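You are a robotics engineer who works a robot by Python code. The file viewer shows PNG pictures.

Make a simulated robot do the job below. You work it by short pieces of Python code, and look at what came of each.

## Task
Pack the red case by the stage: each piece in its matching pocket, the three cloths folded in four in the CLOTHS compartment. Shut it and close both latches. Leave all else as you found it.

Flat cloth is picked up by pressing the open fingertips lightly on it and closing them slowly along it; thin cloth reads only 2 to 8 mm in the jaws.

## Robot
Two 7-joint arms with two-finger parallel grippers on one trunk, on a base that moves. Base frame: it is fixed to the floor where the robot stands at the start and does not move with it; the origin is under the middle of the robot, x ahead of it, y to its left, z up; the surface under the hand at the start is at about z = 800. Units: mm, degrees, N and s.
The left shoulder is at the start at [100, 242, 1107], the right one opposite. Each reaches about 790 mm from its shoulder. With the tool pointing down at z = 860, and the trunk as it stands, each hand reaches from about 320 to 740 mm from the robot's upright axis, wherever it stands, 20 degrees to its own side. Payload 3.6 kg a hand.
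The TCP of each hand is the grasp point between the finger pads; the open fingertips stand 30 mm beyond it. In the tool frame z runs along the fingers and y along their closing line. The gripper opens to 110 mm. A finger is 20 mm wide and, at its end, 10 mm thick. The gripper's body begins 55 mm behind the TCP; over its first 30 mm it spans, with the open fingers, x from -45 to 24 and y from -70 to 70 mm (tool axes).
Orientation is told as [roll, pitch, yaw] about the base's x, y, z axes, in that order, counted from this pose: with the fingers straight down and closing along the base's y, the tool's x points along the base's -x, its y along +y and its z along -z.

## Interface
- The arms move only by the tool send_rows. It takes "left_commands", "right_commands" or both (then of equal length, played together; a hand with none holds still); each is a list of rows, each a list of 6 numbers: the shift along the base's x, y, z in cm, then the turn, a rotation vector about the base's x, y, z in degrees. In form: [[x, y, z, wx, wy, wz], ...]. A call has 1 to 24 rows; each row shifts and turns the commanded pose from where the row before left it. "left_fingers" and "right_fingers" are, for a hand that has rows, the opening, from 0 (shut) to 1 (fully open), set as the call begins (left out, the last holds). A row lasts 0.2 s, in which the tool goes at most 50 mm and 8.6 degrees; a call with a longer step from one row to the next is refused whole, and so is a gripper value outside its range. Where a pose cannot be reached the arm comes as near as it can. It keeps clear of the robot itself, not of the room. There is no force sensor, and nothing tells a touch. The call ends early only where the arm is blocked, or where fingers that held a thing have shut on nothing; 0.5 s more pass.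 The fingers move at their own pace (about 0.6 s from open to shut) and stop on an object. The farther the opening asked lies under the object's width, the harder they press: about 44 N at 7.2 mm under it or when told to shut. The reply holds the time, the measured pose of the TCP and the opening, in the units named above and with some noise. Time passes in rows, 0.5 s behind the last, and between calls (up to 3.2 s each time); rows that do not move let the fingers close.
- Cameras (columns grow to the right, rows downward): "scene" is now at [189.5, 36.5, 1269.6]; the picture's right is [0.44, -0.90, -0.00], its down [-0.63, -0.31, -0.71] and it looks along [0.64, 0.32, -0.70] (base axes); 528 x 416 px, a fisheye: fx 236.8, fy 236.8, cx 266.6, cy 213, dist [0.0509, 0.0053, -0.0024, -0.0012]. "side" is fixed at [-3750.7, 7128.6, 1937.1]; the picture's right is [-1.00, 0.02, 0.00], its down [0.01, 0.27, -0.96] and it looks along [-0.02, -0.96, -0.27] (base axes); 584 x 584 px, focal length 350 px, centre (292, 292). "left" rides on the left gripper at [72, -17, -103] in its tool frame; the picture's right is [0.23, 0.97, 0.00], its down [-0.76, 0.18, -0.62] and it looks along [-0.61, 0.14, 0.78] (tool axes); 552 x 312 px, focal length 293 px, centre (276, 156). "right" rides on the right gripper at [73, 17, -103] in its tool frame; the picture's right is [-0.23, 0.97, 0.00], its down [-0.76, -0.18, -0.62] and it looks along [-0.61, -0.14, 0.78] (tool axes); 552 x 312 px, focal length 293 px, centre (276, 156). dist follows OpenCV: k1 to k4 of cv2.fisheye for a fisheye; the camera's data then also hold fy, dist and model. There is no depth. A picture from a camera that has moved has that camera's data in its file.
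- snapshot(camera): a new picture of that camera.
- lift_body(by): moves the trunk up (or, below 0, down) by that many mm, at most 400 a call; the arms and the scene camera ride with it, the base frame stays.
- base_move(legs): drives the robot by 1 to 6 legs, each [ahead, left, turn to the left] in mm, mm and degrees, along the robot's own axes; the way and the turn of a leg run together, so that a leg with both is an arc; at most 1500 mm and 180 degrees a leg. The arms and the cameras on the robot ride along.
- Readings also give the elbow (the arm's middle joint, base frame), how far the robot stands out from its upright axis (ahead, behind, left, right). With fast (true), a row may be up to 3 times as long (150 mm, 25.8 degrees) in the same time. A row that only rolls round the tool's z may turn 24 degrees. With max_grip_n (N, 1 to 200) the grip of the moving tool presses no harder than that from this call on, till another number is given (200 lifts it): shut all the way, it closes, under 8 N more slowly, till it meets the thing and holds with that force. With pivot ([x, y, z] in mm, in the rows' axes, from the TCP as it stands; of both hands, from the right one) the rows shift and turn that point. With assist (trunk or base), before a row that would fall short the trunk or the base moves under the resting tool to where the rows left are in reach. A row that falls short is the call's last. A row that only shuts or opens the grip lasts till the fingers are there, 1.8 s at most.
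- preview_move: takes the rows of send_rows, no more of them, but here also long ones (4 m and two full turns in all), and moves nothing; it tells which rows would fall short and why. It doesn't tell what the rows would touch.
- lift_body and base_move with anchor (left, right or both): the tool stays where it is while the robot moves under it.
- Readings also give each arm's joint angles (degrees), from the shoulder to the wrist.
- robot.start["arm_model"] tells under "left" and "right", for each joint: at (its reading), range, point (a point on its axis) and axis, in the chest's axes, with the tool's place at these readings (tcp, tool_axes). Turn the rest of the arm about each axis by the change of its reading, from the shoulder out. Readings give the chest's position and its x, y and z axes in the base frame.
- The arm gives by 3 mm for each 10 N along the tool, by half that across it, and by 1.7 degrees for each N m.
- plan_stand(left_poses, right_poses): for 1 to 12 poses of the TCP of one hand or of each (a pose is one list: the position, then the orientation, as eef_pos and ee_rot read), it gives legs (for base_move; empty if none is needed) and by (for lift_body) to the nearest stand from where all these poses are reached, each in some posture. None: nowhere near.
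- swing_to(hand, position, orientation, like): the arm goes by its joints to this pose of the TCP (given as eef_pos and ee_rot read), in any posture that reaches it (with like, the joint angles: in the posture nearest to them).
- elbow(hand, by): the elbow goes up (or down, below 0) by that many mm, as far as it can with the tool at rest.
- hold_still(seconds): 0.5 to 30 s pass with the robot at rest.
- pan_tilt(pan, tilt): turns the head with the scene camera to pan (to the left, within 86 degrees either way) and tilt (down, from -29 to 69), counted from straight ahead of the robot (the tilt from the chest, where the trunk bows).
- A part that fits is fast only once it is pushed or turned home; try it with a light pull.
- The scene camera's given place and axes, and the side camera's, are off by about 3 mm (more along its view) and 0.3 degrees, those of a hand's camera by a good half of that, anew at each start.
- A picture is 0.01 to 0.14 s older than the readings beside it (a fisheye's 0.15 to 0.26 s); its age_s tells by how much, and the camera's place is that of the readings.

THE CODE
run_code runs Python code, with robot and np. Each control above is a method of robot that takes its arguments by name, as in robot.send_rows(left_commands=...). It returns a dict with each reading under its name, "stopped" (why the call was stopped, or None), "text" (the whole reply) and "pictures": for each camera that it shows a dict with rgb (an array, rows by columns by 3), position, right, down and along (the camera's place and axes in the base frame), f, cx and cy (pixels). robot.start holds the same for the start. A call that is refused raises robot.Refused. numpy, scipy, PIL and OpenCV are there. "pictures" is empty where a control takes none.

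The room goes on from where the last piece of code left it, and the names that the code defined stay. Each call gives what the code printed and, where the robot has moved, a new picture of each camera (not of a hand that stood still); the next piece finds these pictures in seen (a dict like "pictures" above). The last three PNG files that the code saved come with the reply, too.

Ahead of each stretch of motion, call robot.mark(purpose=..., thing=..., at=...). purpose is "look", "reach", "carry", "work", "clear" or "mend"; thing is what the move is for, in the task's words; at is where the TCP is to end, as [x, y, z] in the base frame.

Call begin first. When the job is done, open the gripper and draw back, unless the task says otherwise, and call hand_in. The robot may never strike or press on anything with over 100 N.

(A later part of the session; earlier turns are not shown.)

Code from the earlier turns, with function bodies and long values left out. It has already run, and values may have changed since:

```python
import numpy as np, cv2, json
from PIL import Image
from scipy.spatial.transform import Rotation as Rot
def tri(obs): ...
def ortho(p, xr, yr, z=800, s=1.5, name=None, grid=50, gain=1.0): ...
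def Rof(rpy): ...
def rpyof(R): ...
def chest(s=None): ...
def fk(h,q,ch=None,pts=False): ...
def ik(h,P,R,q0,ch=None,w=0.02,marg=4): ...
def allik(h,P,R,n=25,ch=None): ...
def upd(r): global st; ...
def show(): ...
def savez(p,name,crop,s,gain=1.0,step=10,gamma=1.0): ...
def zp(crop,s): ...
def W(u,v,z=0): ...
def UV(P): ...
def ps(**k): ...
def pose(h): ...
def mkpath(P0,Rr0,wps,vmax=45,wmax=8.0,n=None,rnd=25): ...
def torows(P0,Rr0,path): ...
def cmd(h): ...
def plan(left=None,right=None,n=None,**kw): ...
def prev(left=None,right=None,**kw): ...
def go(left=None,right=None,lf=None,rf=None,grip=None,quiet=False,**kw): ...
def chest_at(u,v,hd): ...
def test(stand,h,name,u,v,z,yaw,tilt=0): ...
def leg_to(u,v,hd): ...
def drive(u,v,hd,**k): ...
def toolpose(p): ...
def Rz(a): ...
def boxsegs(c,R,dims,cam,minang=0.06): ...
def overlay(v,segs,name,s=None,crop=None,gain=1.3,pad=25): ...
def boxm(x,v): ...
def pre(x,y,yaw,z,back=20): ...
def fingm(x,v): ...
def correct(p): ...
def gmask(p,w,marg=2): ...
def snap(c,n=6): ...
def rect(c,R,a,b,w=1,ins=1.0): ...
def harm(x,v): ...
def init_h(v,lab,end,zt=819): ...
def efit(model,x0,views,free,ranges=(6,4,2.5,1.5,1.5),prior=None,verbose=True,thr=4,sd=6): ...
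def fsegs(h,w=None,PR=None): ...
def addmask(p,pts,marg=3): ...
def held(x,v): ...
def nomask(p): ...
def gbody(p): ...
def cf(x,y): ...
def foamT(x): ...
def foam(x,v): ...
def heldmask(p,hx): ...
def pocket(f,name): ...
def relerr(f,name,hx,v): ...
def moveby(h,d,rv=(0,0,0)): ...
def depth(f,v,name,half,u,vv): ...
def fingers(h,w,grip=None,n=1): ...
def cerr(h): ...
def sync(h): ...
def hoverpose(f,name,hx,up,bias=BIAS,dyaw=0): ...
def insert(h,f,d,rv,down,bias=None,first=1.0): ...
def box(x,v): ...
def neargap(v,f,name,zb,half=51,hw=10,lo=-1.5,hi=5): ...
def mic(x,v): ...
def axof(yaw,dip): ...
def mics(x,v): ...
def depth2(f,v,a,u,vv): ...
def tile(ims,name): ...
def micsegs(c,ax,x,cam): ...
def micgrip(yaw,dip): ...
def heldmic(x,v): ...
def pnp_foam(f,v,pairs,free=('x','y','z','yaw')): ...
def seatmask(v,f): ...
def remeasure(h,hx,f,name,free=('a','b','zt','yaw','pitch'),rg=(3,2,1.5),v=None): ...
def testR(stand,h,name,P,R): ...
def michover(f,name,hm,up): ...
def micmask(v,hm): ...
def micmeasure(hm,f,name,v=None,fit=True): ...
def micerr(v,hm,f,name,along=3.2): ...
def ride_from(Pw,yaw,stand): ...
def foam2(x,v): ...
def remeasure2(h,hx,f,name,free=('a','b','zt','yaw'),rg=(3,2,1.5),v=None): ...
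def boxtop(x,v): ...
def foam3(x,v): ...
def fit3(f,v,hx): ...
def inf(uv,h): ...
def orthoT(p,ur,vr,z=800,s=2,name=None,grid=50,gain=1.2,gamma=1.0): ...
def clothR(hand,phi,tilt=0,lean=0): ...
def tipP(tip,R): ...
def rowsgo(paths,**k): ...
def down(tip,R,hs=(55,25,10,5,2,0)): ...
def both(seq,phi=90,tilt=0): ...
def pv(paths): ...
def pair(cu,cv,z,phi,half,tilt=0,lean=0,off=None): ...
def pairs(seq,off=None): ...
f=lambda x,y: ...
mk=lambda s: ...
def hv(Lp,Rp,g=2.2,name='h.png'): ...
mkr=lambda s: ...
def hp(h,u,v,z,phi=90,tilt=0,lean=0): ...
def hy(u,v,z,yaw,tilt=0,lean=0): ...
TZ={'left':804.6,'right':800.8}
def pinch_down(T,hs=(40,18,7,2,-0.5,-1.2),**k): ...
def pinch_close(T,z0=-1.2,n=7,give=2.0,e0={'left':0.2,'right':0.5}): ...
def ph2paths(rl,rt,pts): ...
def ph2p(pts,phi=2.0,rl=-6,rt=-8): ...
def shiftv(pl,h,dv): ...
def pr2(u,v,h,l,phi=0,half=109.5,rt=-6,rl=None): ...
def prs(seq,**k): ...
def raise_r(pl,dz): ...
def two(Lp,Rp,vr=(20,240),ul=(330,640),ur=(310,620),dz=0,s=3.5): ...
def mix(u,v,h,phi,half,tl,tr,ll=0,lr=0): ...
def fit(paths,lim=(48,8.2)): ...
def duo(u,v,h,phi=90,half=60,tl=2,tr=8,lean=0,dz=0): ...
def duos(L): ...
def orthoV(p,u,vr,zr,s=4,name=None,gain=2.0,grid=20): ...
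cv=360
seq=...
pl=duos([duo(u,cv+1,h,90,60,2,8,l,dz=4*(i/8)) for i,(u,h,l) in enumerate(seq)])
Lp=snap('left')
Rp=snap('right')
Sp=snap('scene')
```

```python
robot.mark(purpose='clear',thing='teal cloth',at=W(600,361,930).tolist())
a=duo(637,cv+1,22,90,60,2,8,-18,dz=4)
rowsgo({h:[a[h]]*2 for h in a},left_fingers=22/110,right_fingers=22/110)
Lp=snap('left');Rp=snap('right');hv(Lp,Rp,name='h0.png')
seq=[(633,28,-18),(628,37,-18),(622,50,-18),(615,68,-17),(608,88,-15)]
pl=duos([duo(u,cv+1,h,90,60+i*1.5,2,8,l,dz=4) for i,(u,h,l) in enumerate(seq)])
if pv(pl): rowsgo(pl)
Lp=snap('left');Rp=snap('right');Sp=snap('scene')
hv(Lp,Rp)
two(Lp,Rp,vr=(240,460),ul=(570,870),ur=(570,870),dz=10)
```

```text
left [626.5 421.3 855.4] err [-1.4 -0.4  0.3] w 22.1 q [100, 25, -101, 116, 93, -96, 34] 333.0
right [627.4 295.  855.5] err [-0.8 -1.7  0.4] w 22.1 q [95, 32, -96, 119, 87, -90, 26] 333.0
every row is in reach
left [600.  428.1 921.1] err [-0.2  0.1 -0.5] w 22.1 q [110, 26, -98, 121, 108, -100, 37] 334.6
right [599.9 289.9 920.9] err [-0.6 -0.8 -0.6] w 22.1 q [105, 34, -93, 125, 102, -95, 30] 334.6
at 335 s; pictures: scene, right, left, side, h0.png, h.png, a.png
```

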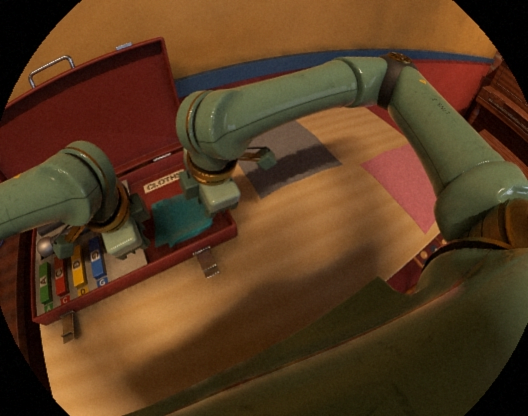

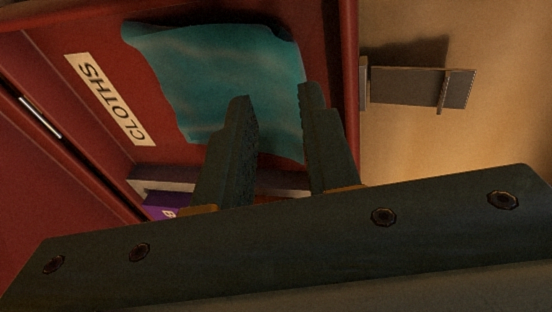

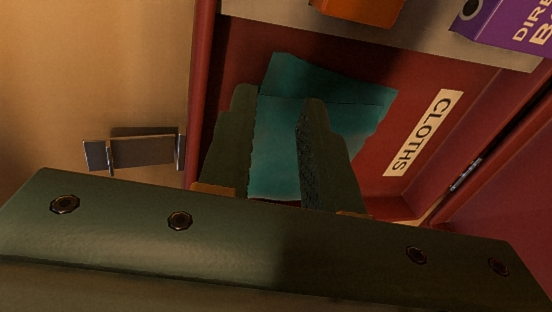

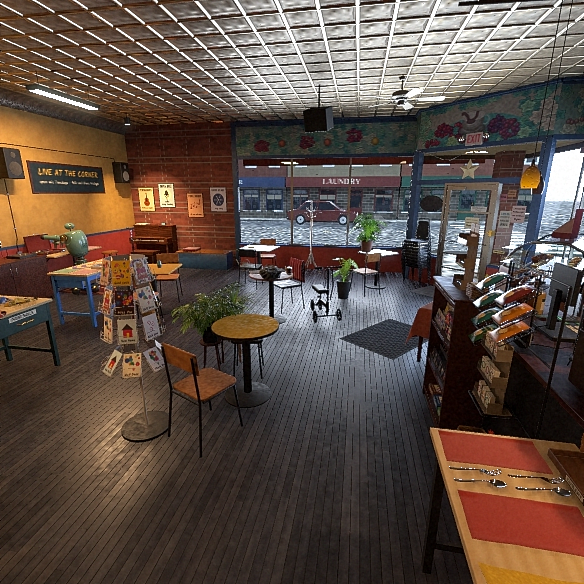

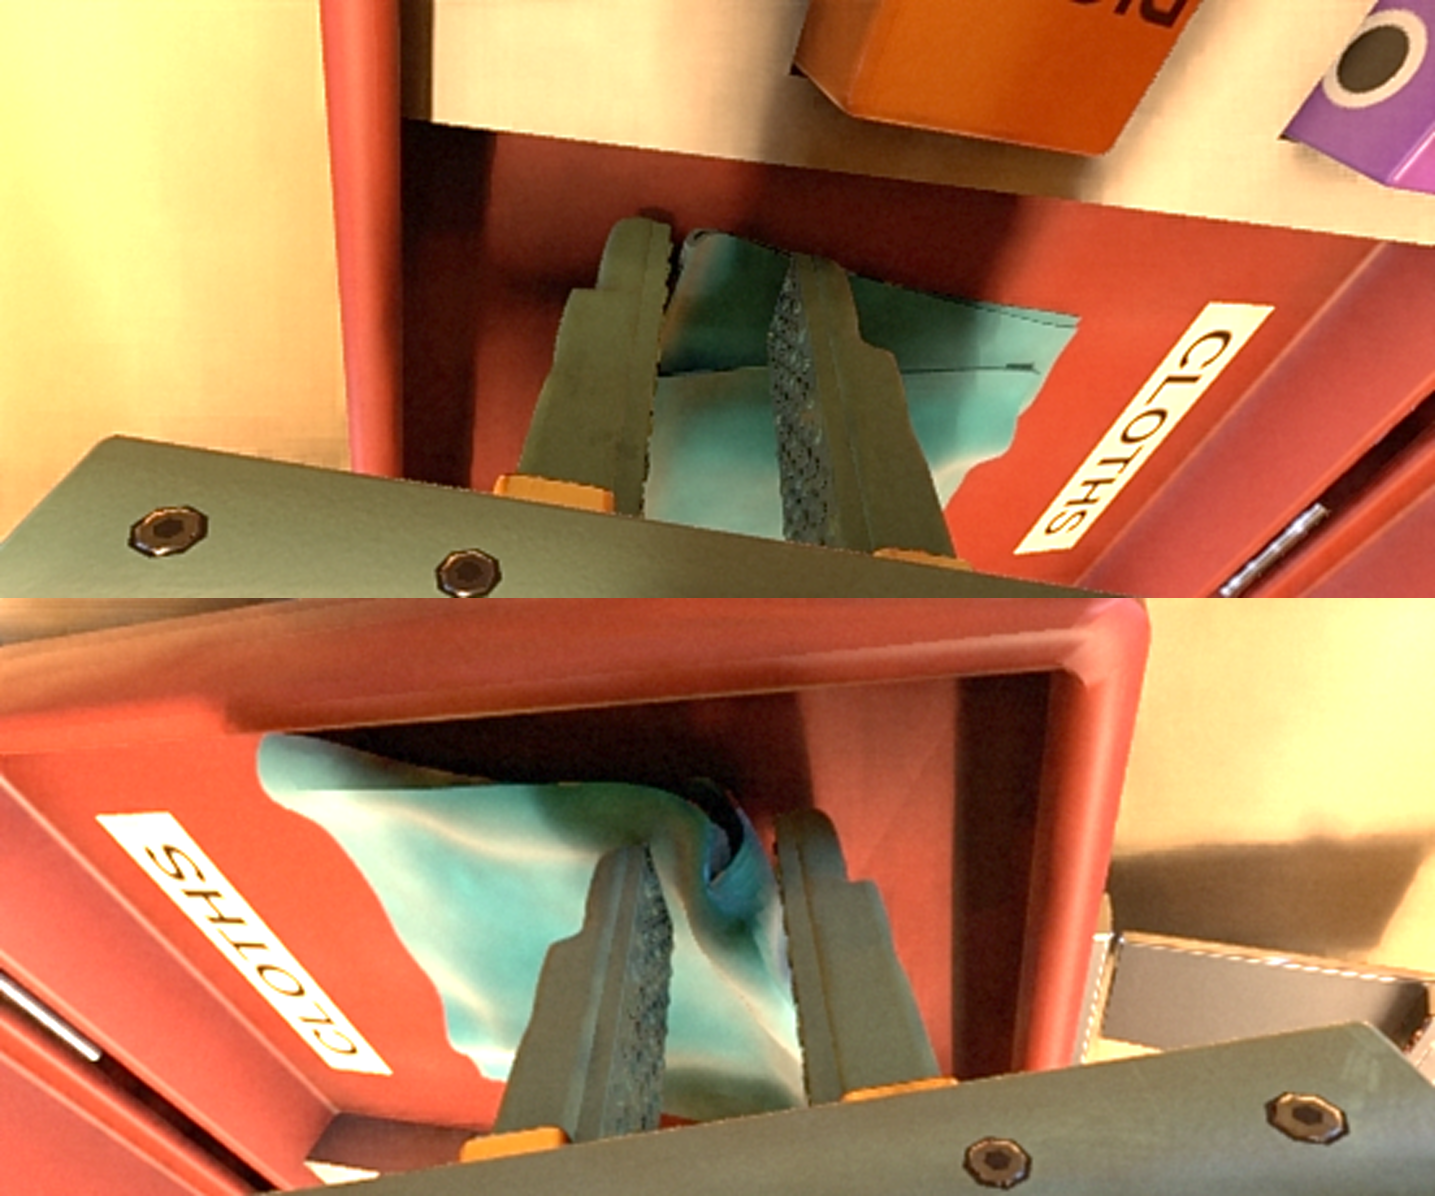

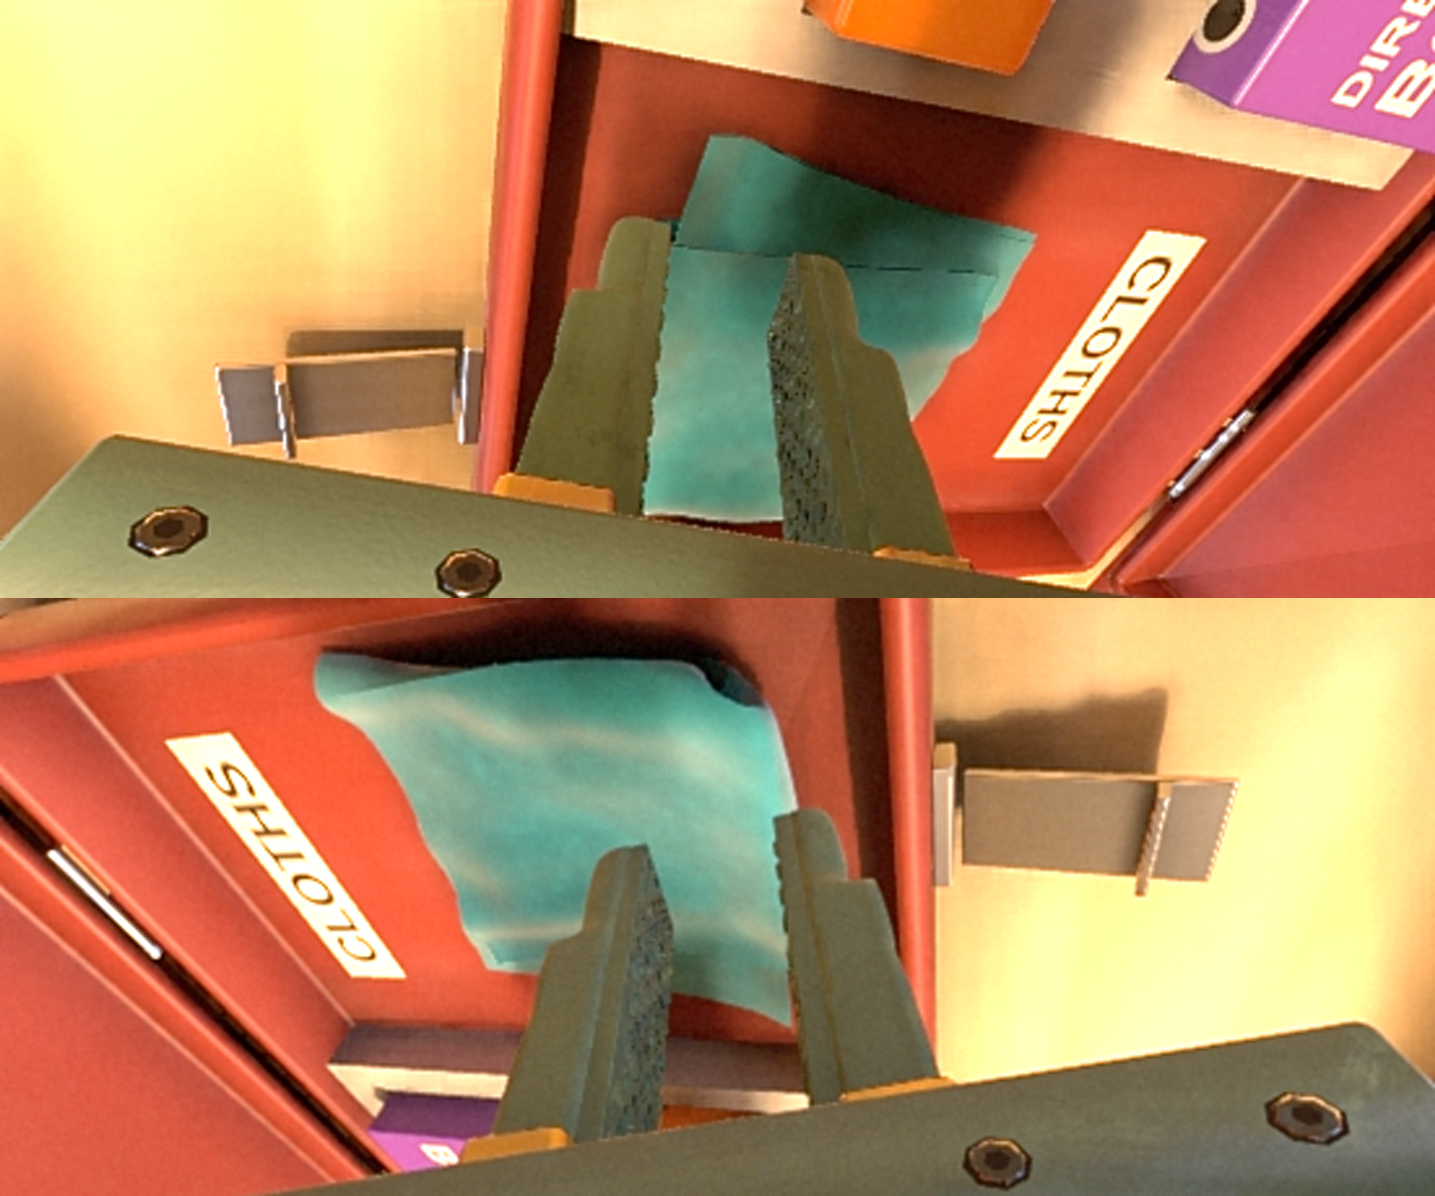

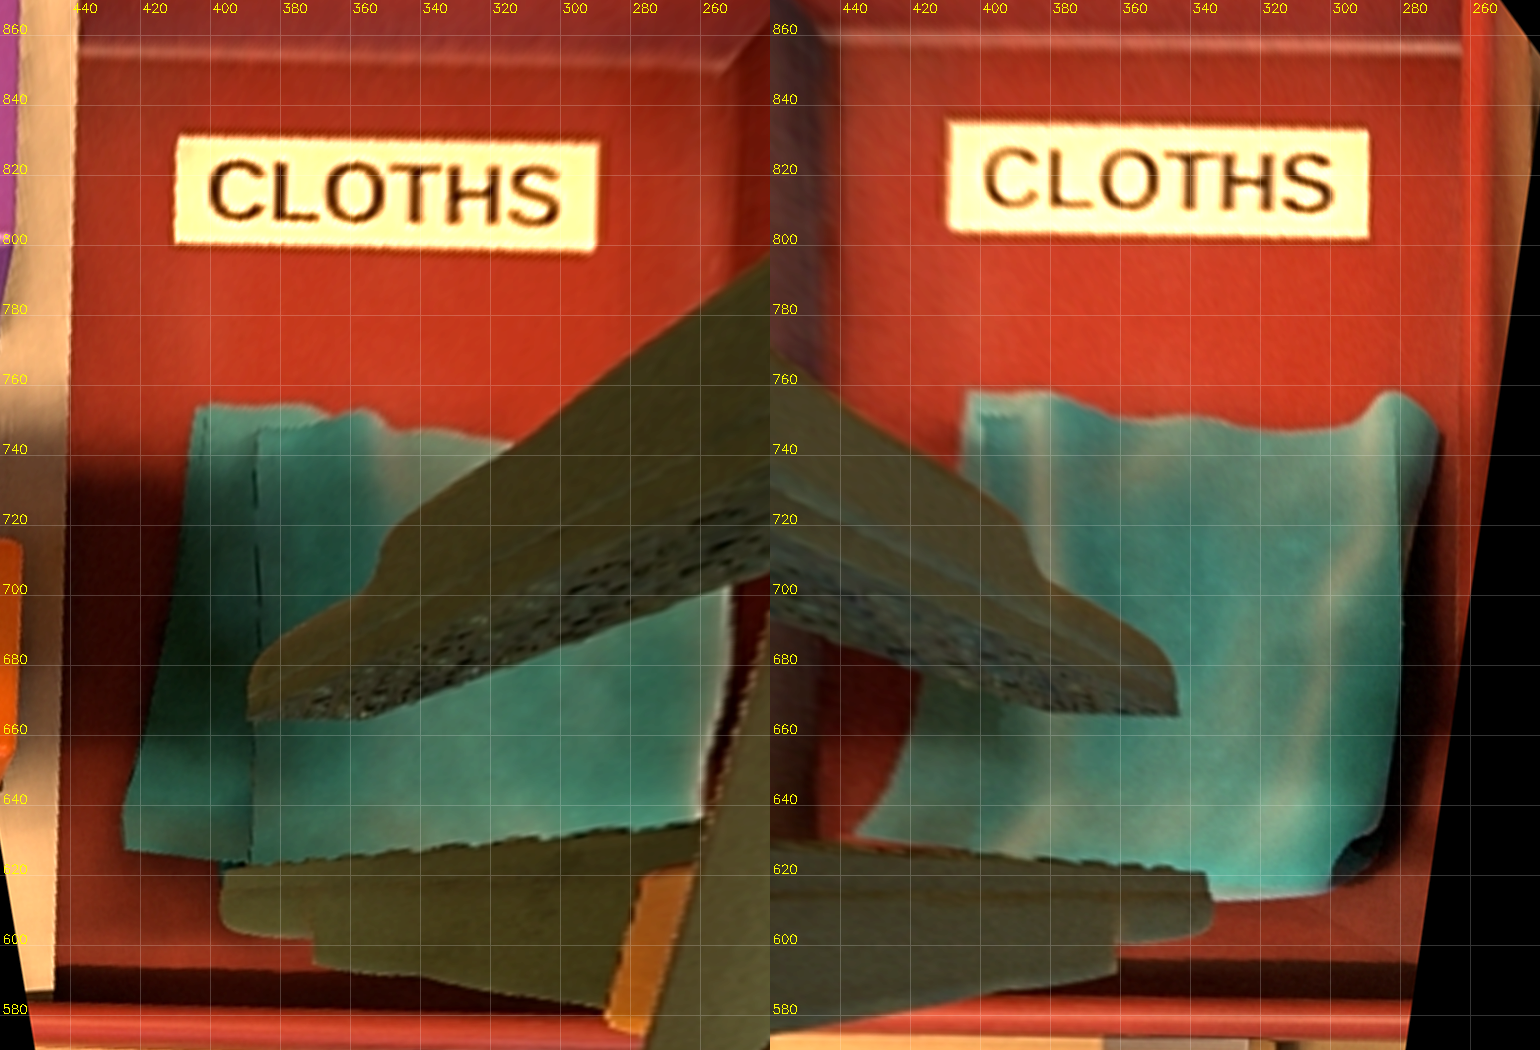

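```python
robot.mark(purpose='reach',thing='grey cloth',at=W(771,20,900).tolist())
drive(138,25,0)
Sp=snap('scene');Lp=snap('left');Rp=snap('right')
orthoT(Sp,(320,980),(-440,460),z=801,s=1.6,name='s.png',grid=50,gain=1.5)
two(Lp,Rp,vr=(-140,180),ul=(600,940),ur=(600,940),s=2.6)
show()
```

```text
leg [-6.200e+00 -3.324e+02  1.000e-01] now u,v,hd [133.8  22.5] -0.3
left [599.4, -23.4, 921.7] [14.9, -1.9, -101.9] grip 22.1 q [109.0, 28.0, -98.0, 121.0, 107.0, -99.0, 34.0]
right [572.0, -159.1, 920.8] [-15.3, -7.7, 80.9] grip 22.1 q [105.0, 32.0, -94.0, 123.0, 103.0, -95.0, 30.0]
base [135.6, -4.4, -11.7] chest [219.2, -18.1, 1115.9] t 337.3
at 337 s; pictures: scene, right, left, side, s.png, a.png
```

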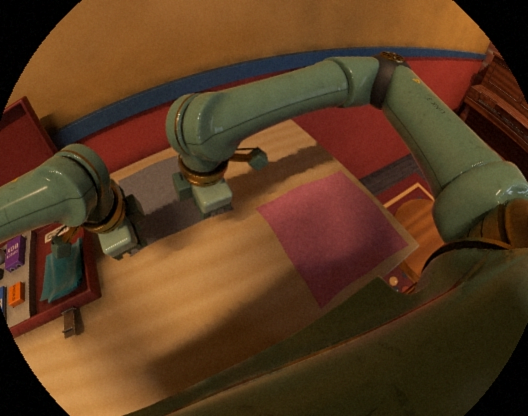

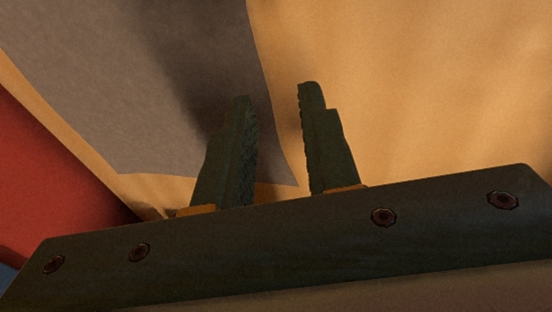

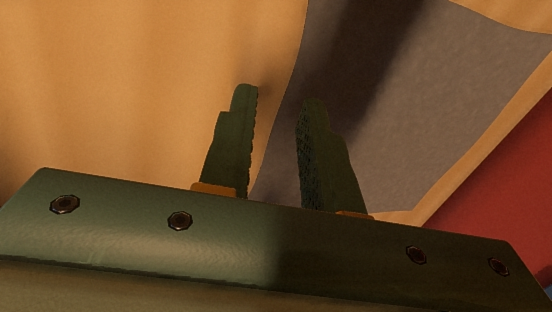

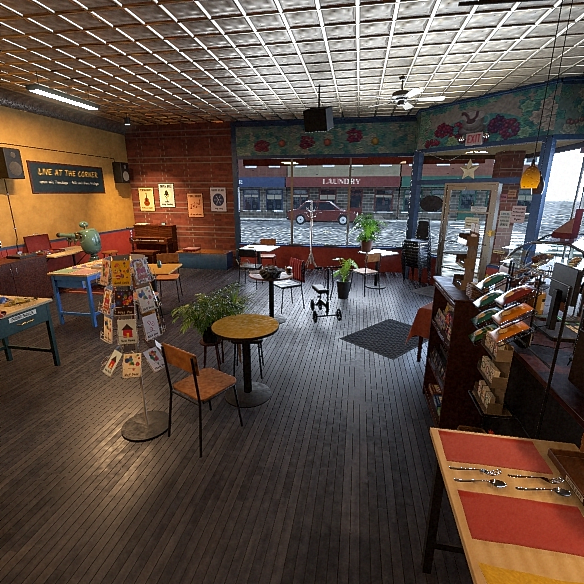

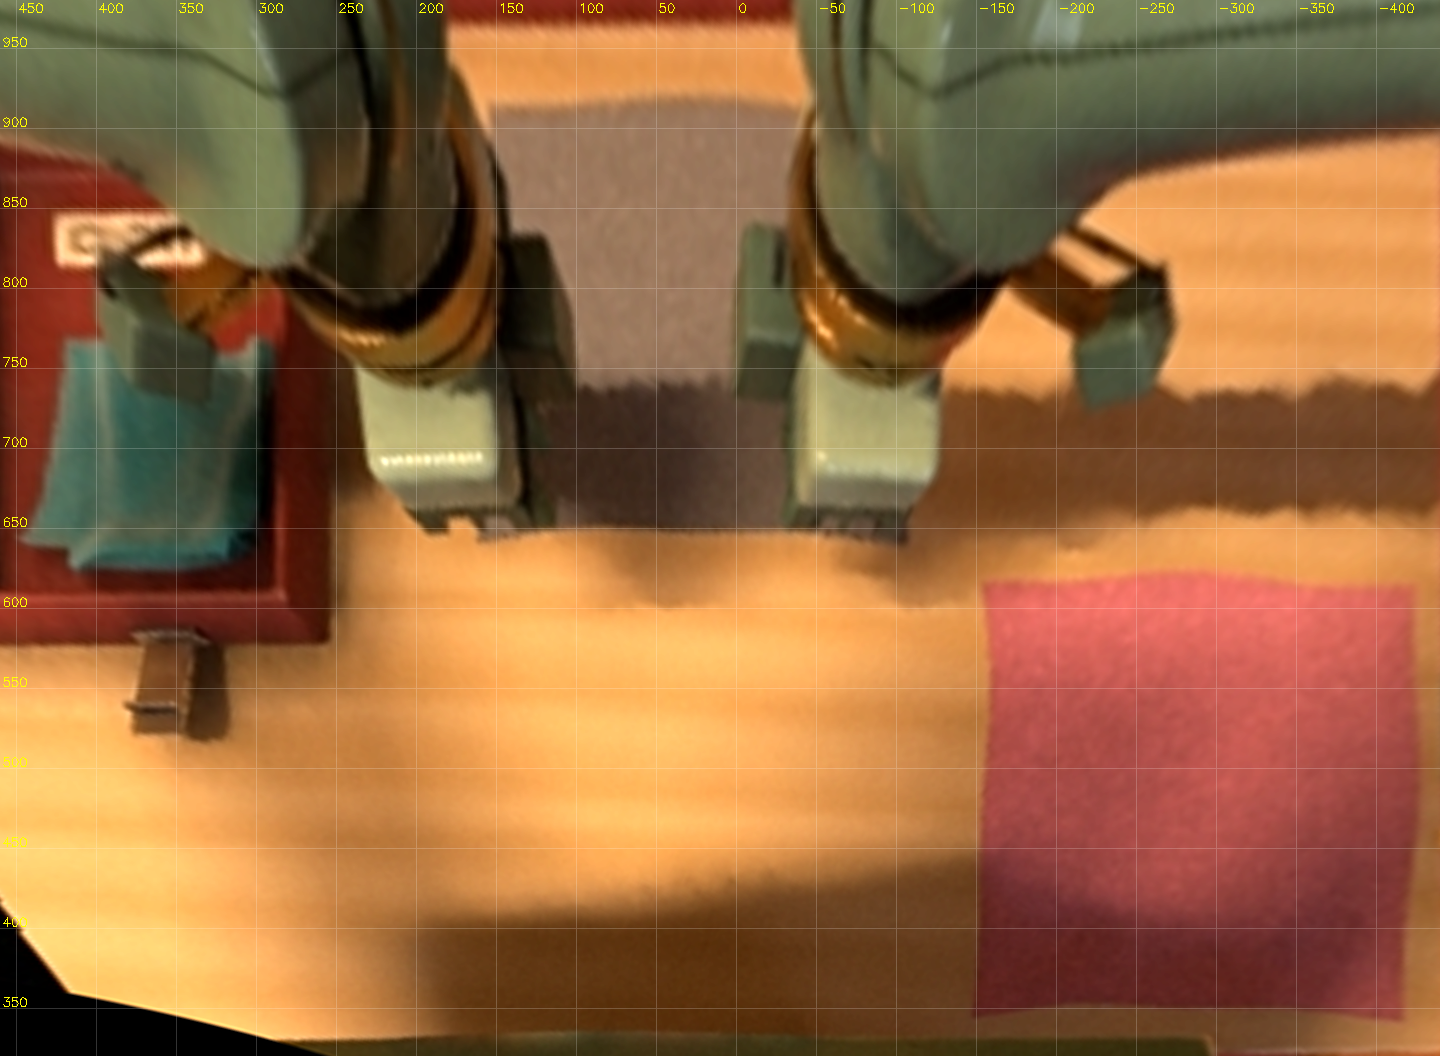

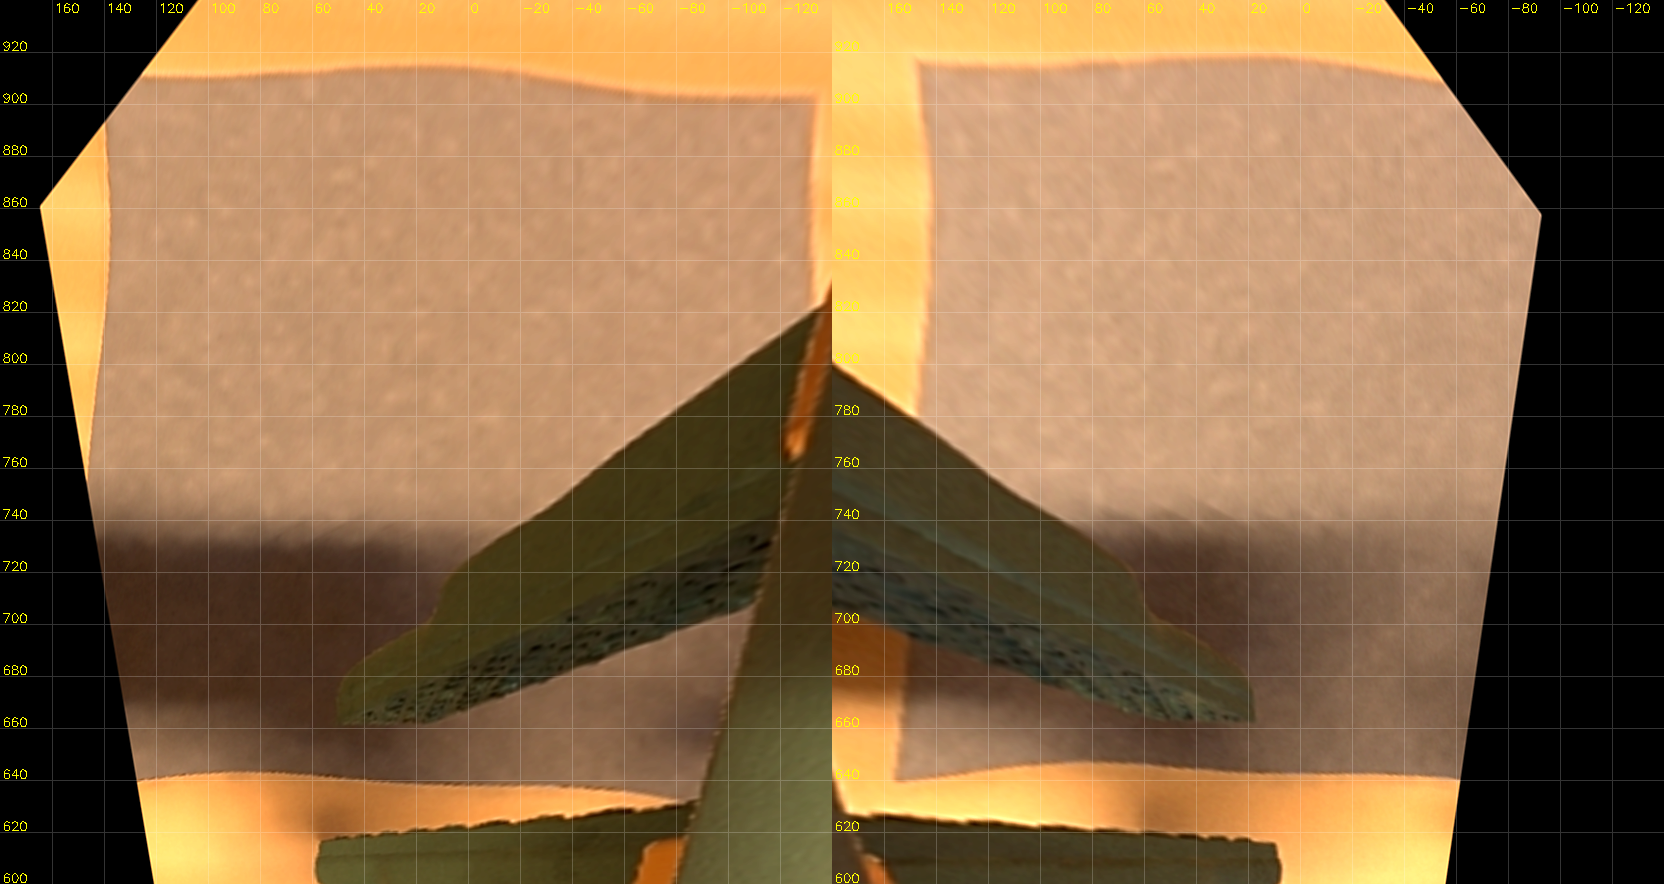

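```python
def glide(goal,n,via=None):
    """smooth rows from the commanded poses to goal {hand:(P,R)}; via: hand -> offset of the curve's middle"""
    out={}
    for h,(P,R) in goal.items():
        P0,R0=cmd(h);rv=Rot.from_matrix(R@R0.T).as_rotvec();o=np.zeros(3) if not via or h not in via else np.array(via[h],float)
        t=np.arange(1,n+1)/n;s=0.5*t+0.5*(3*t*t-2*t**3)
        out[h]=[(P0+(P-P0)*k+4*k*(1-k)*o,Rot.from_rotvec(rv*k).as_matrix()@R0) for k in s]
    return fit(out)
T={'left':(785,131,-90,0,0),'right':(778,-112,90,0,0)}
pl=glide({h:hy(t[0],t[1],TZ[h]+30,*t[2:]) for h,t in T.items()},7,via={'left':(0,0,10),'right':(0,0,10)})
if pv(pl):
    rowsgo(pl,left_fingers=44/110,right_fingers=44/110)
    Lp=snap('left');Rp=snap('right')
    a=orthoT(Lp,(610,940),(20,190),z=804,s=3.2,grid=20,gain=1.6);b=orthoT(Rp,(610,940),(-170,0),z=800.5,s=3.2,grid=20,gain=1.6)
    Image.fromarray(np.hstack([a,b])).save('a.png')
```

```text
every row is in reach
left [785.  130.3 864.4] err [-0.1 -0.7 -0.2] w 44.0 q [97, 11, -90, 52, 118, -103, -17] 339.9
right [ 777.7 -111.   861.4] err [-0.1  1.1  0.6] w 44.0 q [97, 17, -90, 58, 118, -103, -16] 339.9
at 340 s; pictures: scene, right, left, side, a.png
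```

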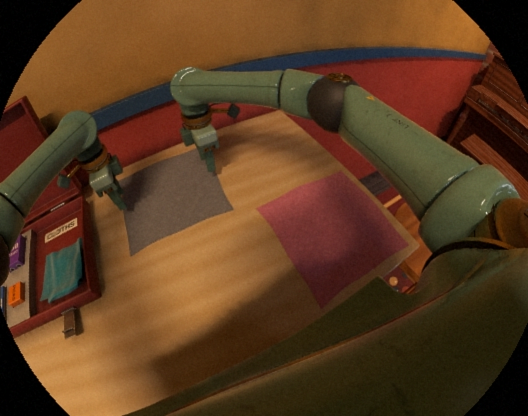

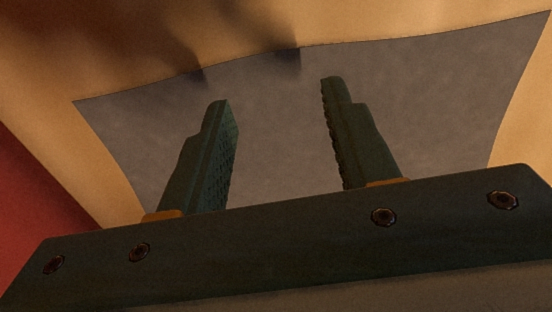

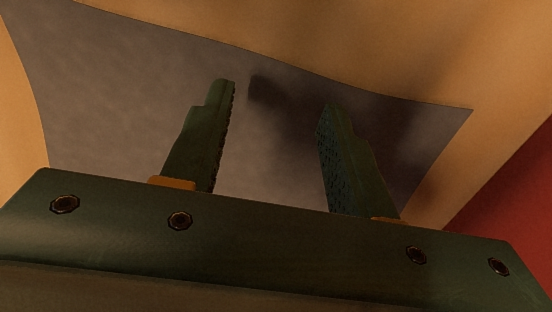

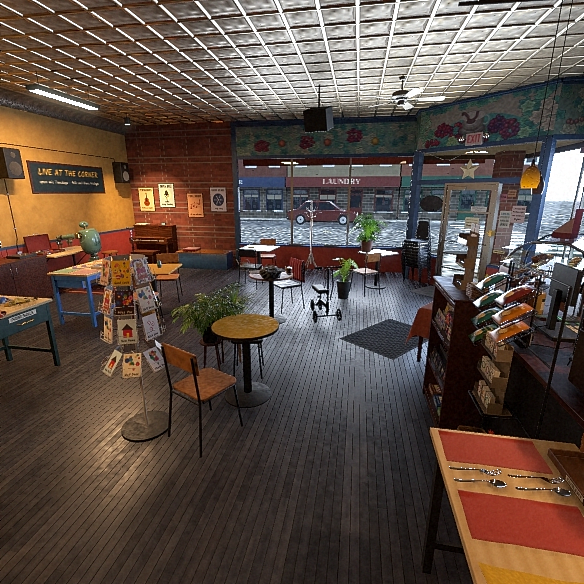

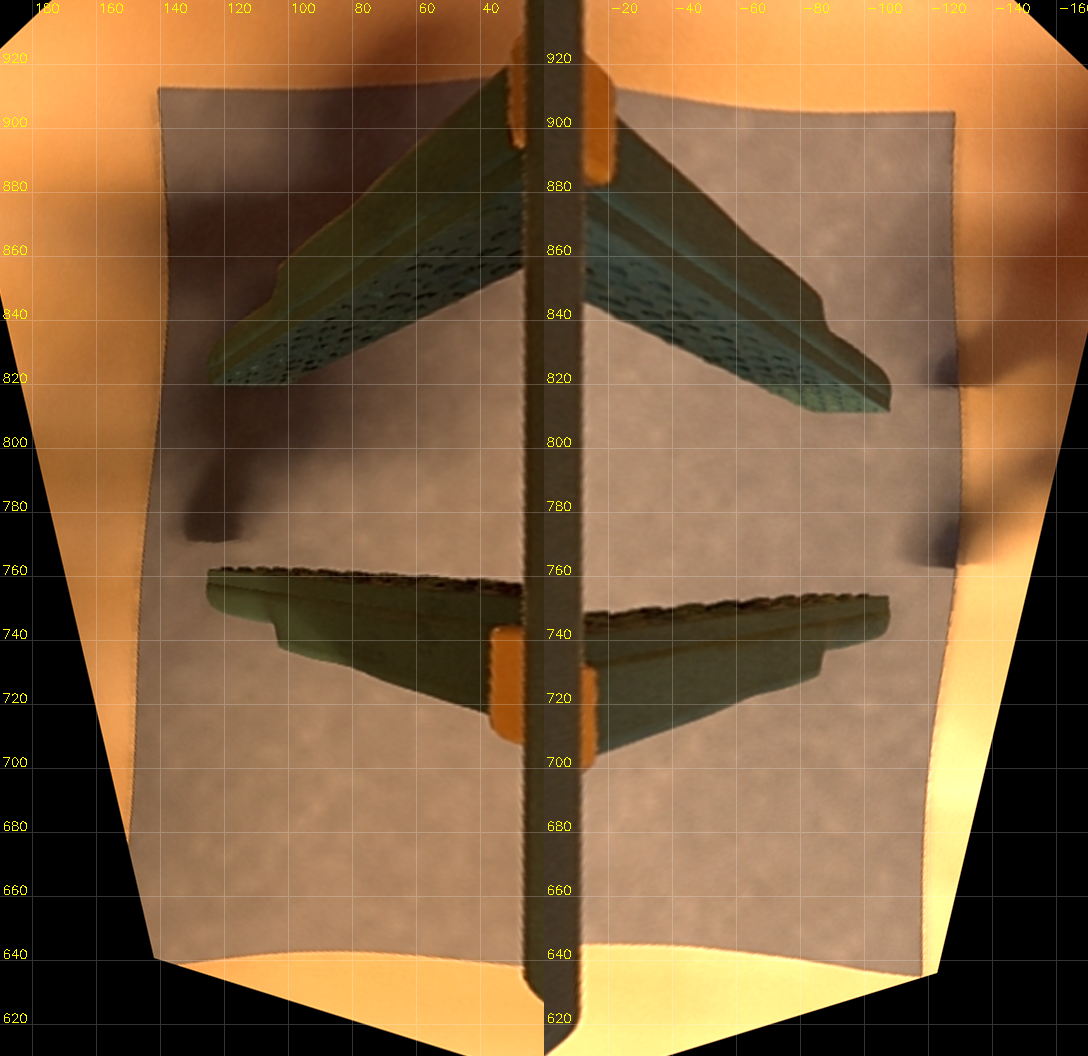

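```python
T={'left':(784,130.5,-90,0,0),'right':(780,-117,90,0,0)}
pinch_down(T,hs=(18,7,2,-0.5,-1.6))
```

```text
every row is in reach
left [783.9 130.  833.8] err [-0.2 -0.5  0.8] w 44.0 q [94, 10, -90, 50, 115, -100, -19] 341.4
right [ 780.  -116.4  829.6] err [0.1 0.6 0.4] w 44.0 q [93, 16, -90, 55, 114, -100, -20] 341.4
at 341 s; pictures: scene, right, left, side
```

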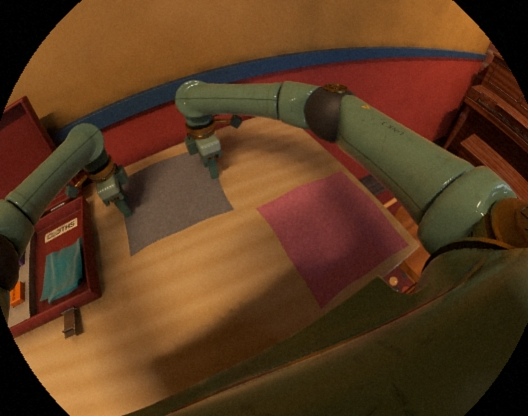

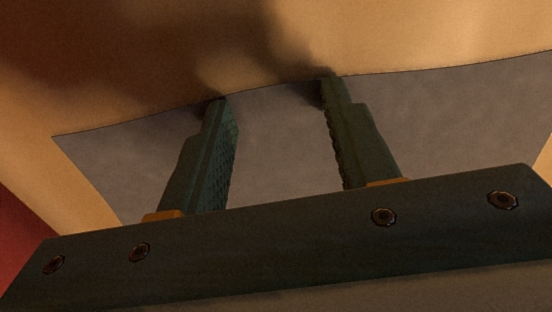

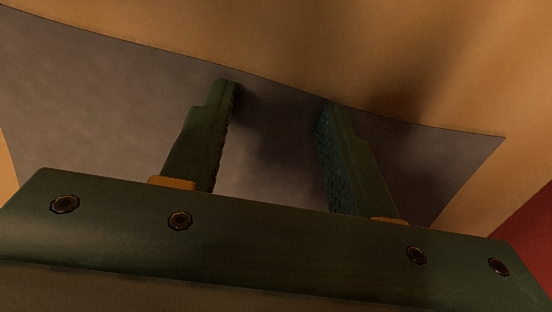

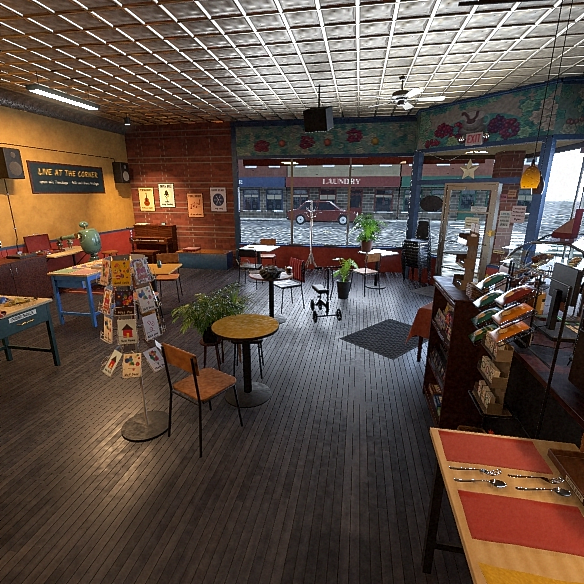

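```python
def press_close(T,Z,n=11,grip=25,e0={'left':0.0,'right':0.5},give=2.0):
    """Z: commanded tip heights to try; makes sure of a light press, closes slowly, then eases and tightens"""
    for k in range(3):
        rowsgo({h:[hy(t[0],t[1],Z[h],*t[2:])] for h,t in T.items()})
        g={h:cerr(h)[2]-e0[h] for h in T}
        if min(g.values())>0.7: break
        Z={h:Z[h]-(give-g[h] if g[h]<=0.7 else 0) for h in T}
    Z={h:Z[h]-np.clip(give-g[h],-2,2) for h in T};print(Z)
    rowsgo({h:[hy(t[0],t[1],Z[h],*t[2:])]*n for h,t in T.items()},**{h+'_fingers':0 for h in T},max_grip_n=7.5)
    Z={h:Z[h]+2.4 for h in T}
    rowsgo({h:[hy(t[0],t[1],Z[h],*t[2:])]*3 for h,t in T.items()},**{h+'_fingers':0 for h in T},max_grip_n=grip)
    return Z
robot.mark(purpose='work',thing='grey cloth (first fold)',at=W(782,7,832).tolist())
Z=press_close(T,{'left':TZ['left']-2.7,'right':TZ['right']-4.0})
Lp=snap('left');Rp=snap('right');hv(Lp,Rp)
```

```text
left [783.8 130.1 833.7] err [-0.2 -0.4  1.8] w 44.0 q [94, 10, -90, 50, 115, -100, -19] 341.8
right [ 779.8 -116.1  828.6] err [0.  0.9 1.8] w 44.0 q [93, 16, -90, 55, 114, -99, -20] 341.8
{'left': np.float64(801.7), 'right': np.float64(796.1)}
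left [783.8 129.6 833.7] err [-0.4 -0.9  2. ] w 2.7 q [94, 10, -90, 50, 115, -99, -19] 346.7
right [ 780.  -116.   828.5] err [0.2 1.  2.4] w 2.9 q [93, 16, -89, 55, 114, -100, -20] 346.7
left [784.2 130.4 834. ] err [ 0.2 -0.2 -0.1] w 2.4 q [94, 11, -90, 50, 115, -100, -19] 348.2
right [ 780.4 -116.1  828.8] err [0.5 0.8 0.3] w 2.6 q [93, 16, -89, 55, 114, -100, -20] 348.2
at 348 s; pictures: scene, right, left, side, h.png
```

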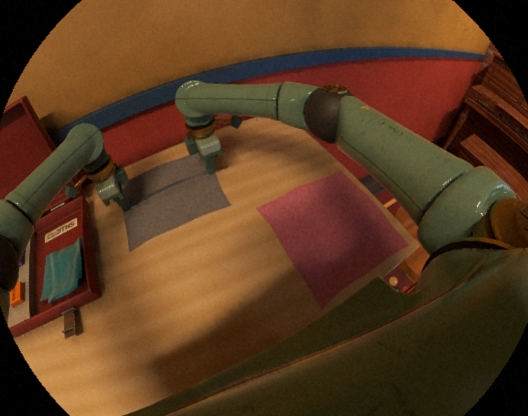

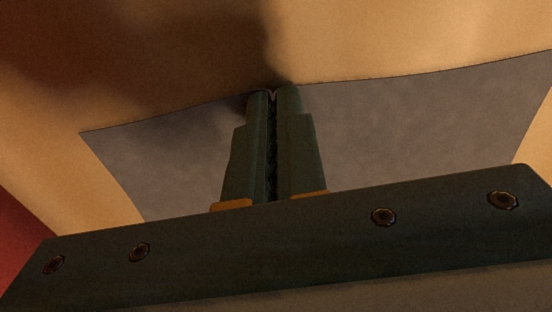

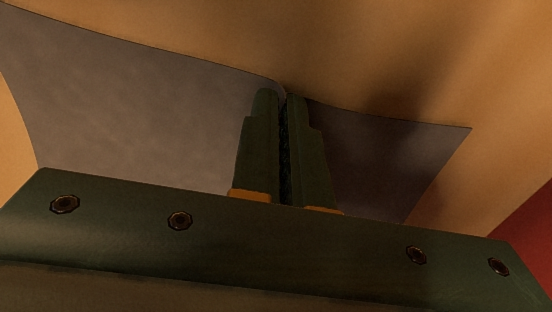

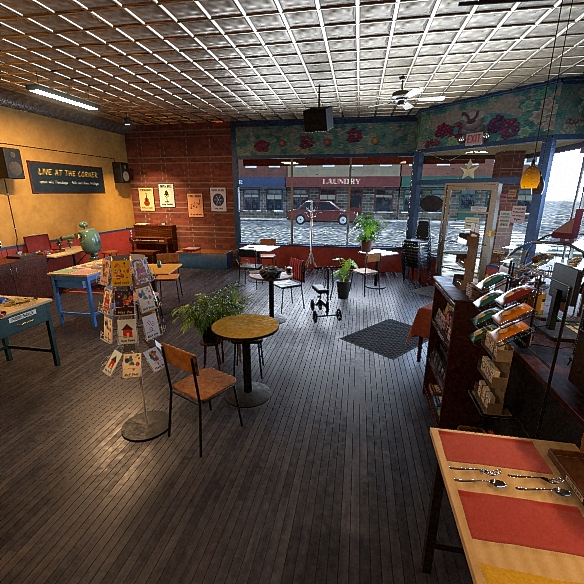

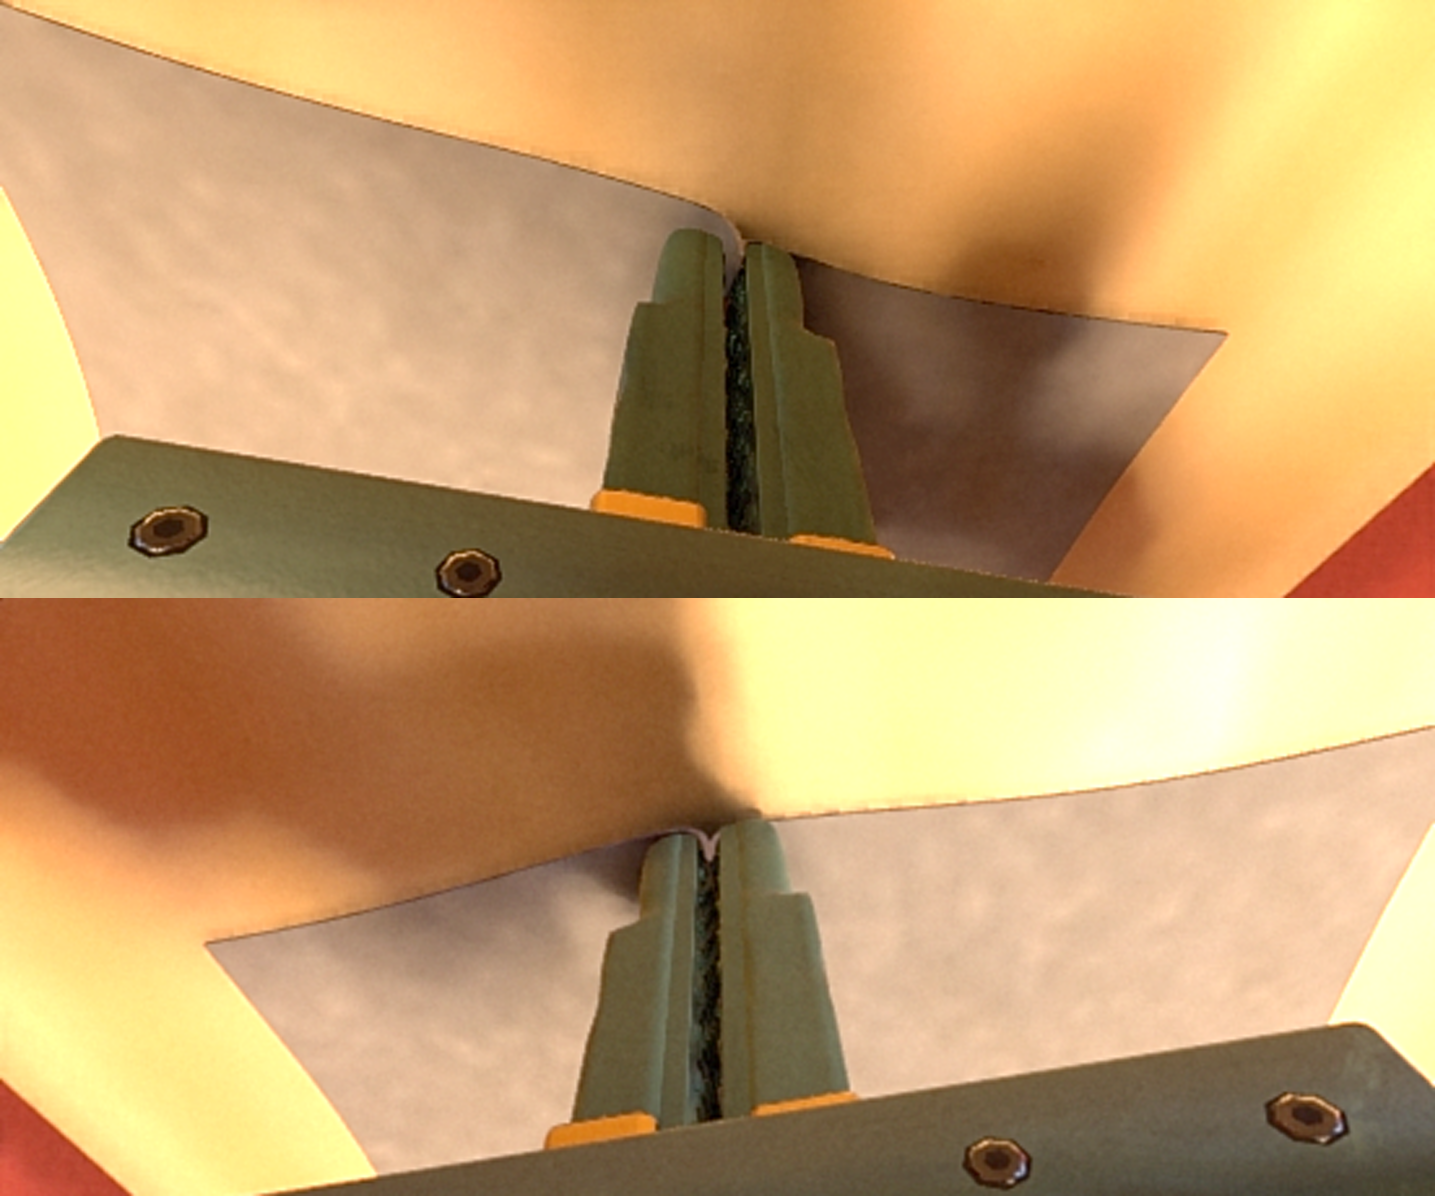

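```python
def D(u,v,h,phi,half,tl=0,tr=0,lean=0,dz=0): return duo(u,v,h,phi,half,tl,tr,lean,dz)
lift=[D(782-0.12*max(0,h-60),7,h,89.2,123.3,dz=-2*(1-h/160)) for h in (4,12,25,42,62,84,106,126,143,155)]
turn=[]
for k in range(1,15):
    t=k/14;s=0.5*t+0.5*(3*t*t-2*t**3)
    turn.append(D(768+(600-768)*min(1,s*1.25),7+(-45-7)*s,158-14*s*s,89.2*(1-s),123.3,0,-4*s,-12*s))
lay=[D(600,v,h,0,123.3,0,-4,l) for v,h,l in [(-42,134,-12),(-34,126,-12),(-23,120,-12),(-10,114,-13),(4,107,-14),(18,98,-15),(32,87,-16),(46,75,-17),(60,62,-18),(74,49,-18),(87,37,-18),(98,26,-18),(107,17,-18),(113,11,-18)]]
p1=duos(lift+turn);print(len(p1['left']),pv(p1))
sub=duos(lift[-1:]);
def prevlong(L):
    pl={h:[l[h] for l in L] for h in('left','right')}
    r=robot.preview_move(**{h+'_commands':torows(*cmd(h),p) for h,p in pl.items()});print(r['text'])
prevlong(lift[3::3]+turn[1::2]+lay[1::2])
```

```text
every row is in reach
24 True
every row is in reach
at 348 s; pictures: scene, side
```

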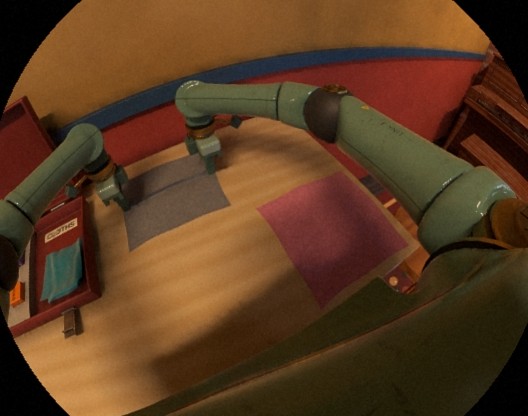

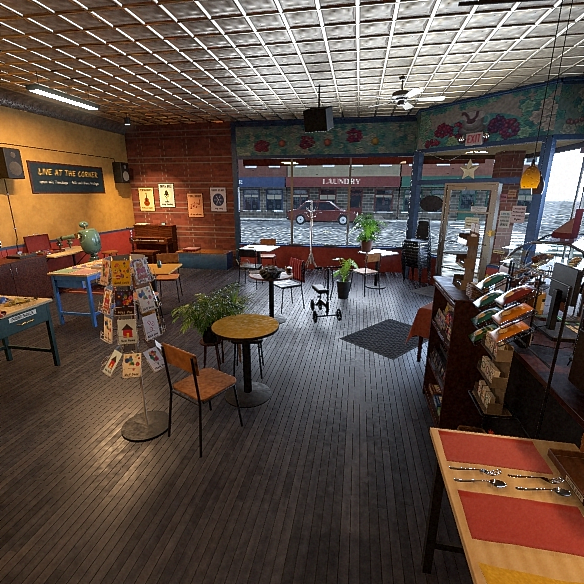

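```python
turn=[]
for k in range(1,15):
    t=k/14;s=0.5*t+0.5*(3*t*t-2*t**3)
    turn.append(D(768+(600-768)*min(1,s*1.25),7+(-45-7)*s,158-14*s*s,89.2*(1-s),123.3-1.5*min(1,3*s),0,-4*s,-12*s))
p1=duos(lift+turn)
if len(p1['left'])<=24 and pv(p1): rowsgo(p1)
```

```text
every row is in reach
left [721.9 -39.2 977.7] err [ 0.  -0.4 -0.2] w 2.6 q [98, -3, -68, 58, 119, -117, -82] 353.4
right [480.  -38.6 974.7] err [-0.3  0.2  0.6] w 2.4 q [141, 12, -114, 123, 147, -85, 118] 353.4
at 353 s; pictures: scene, right, left, side
```

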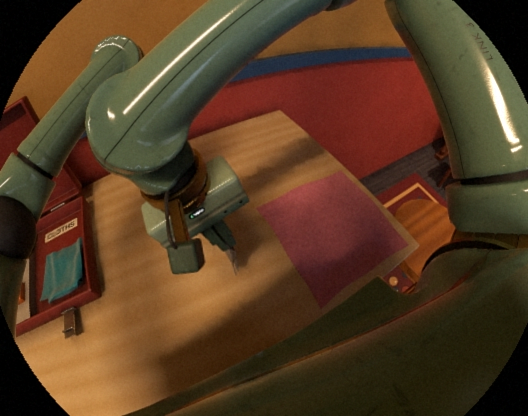

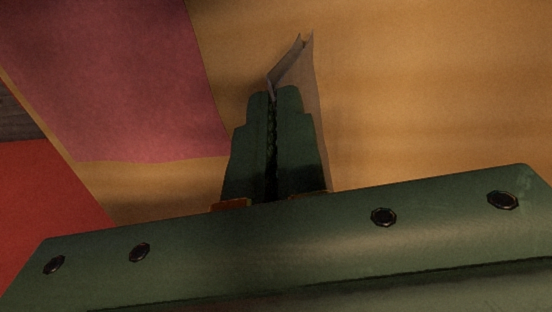

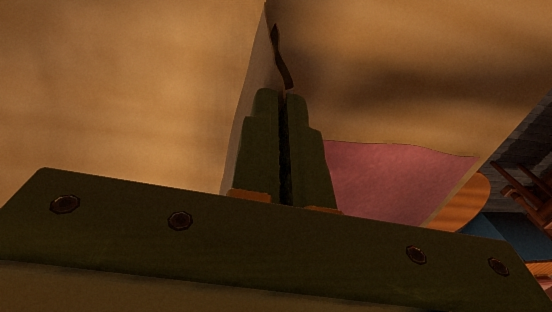

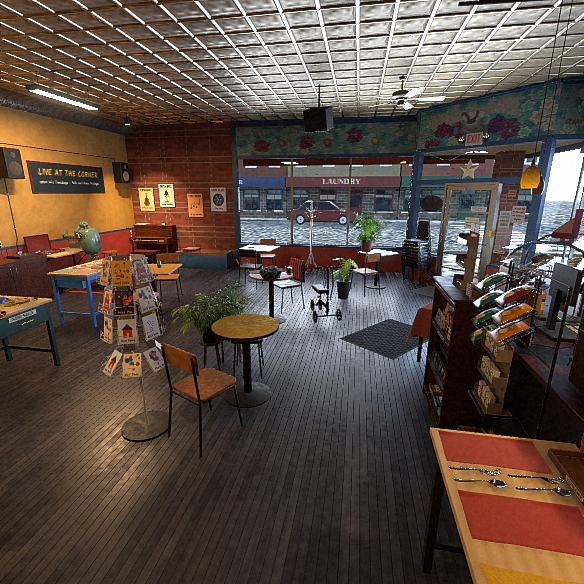

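```python
Lp=snap('left');Rp=snap('right');Sp=snap('scene')
hv(Lp,Rp)
savez(Sp,'s.png',(130,110,330,290),5,gain=2.0,gamma=0.8)
```

```text
at 354 s; pictures: h.png, s.png
```

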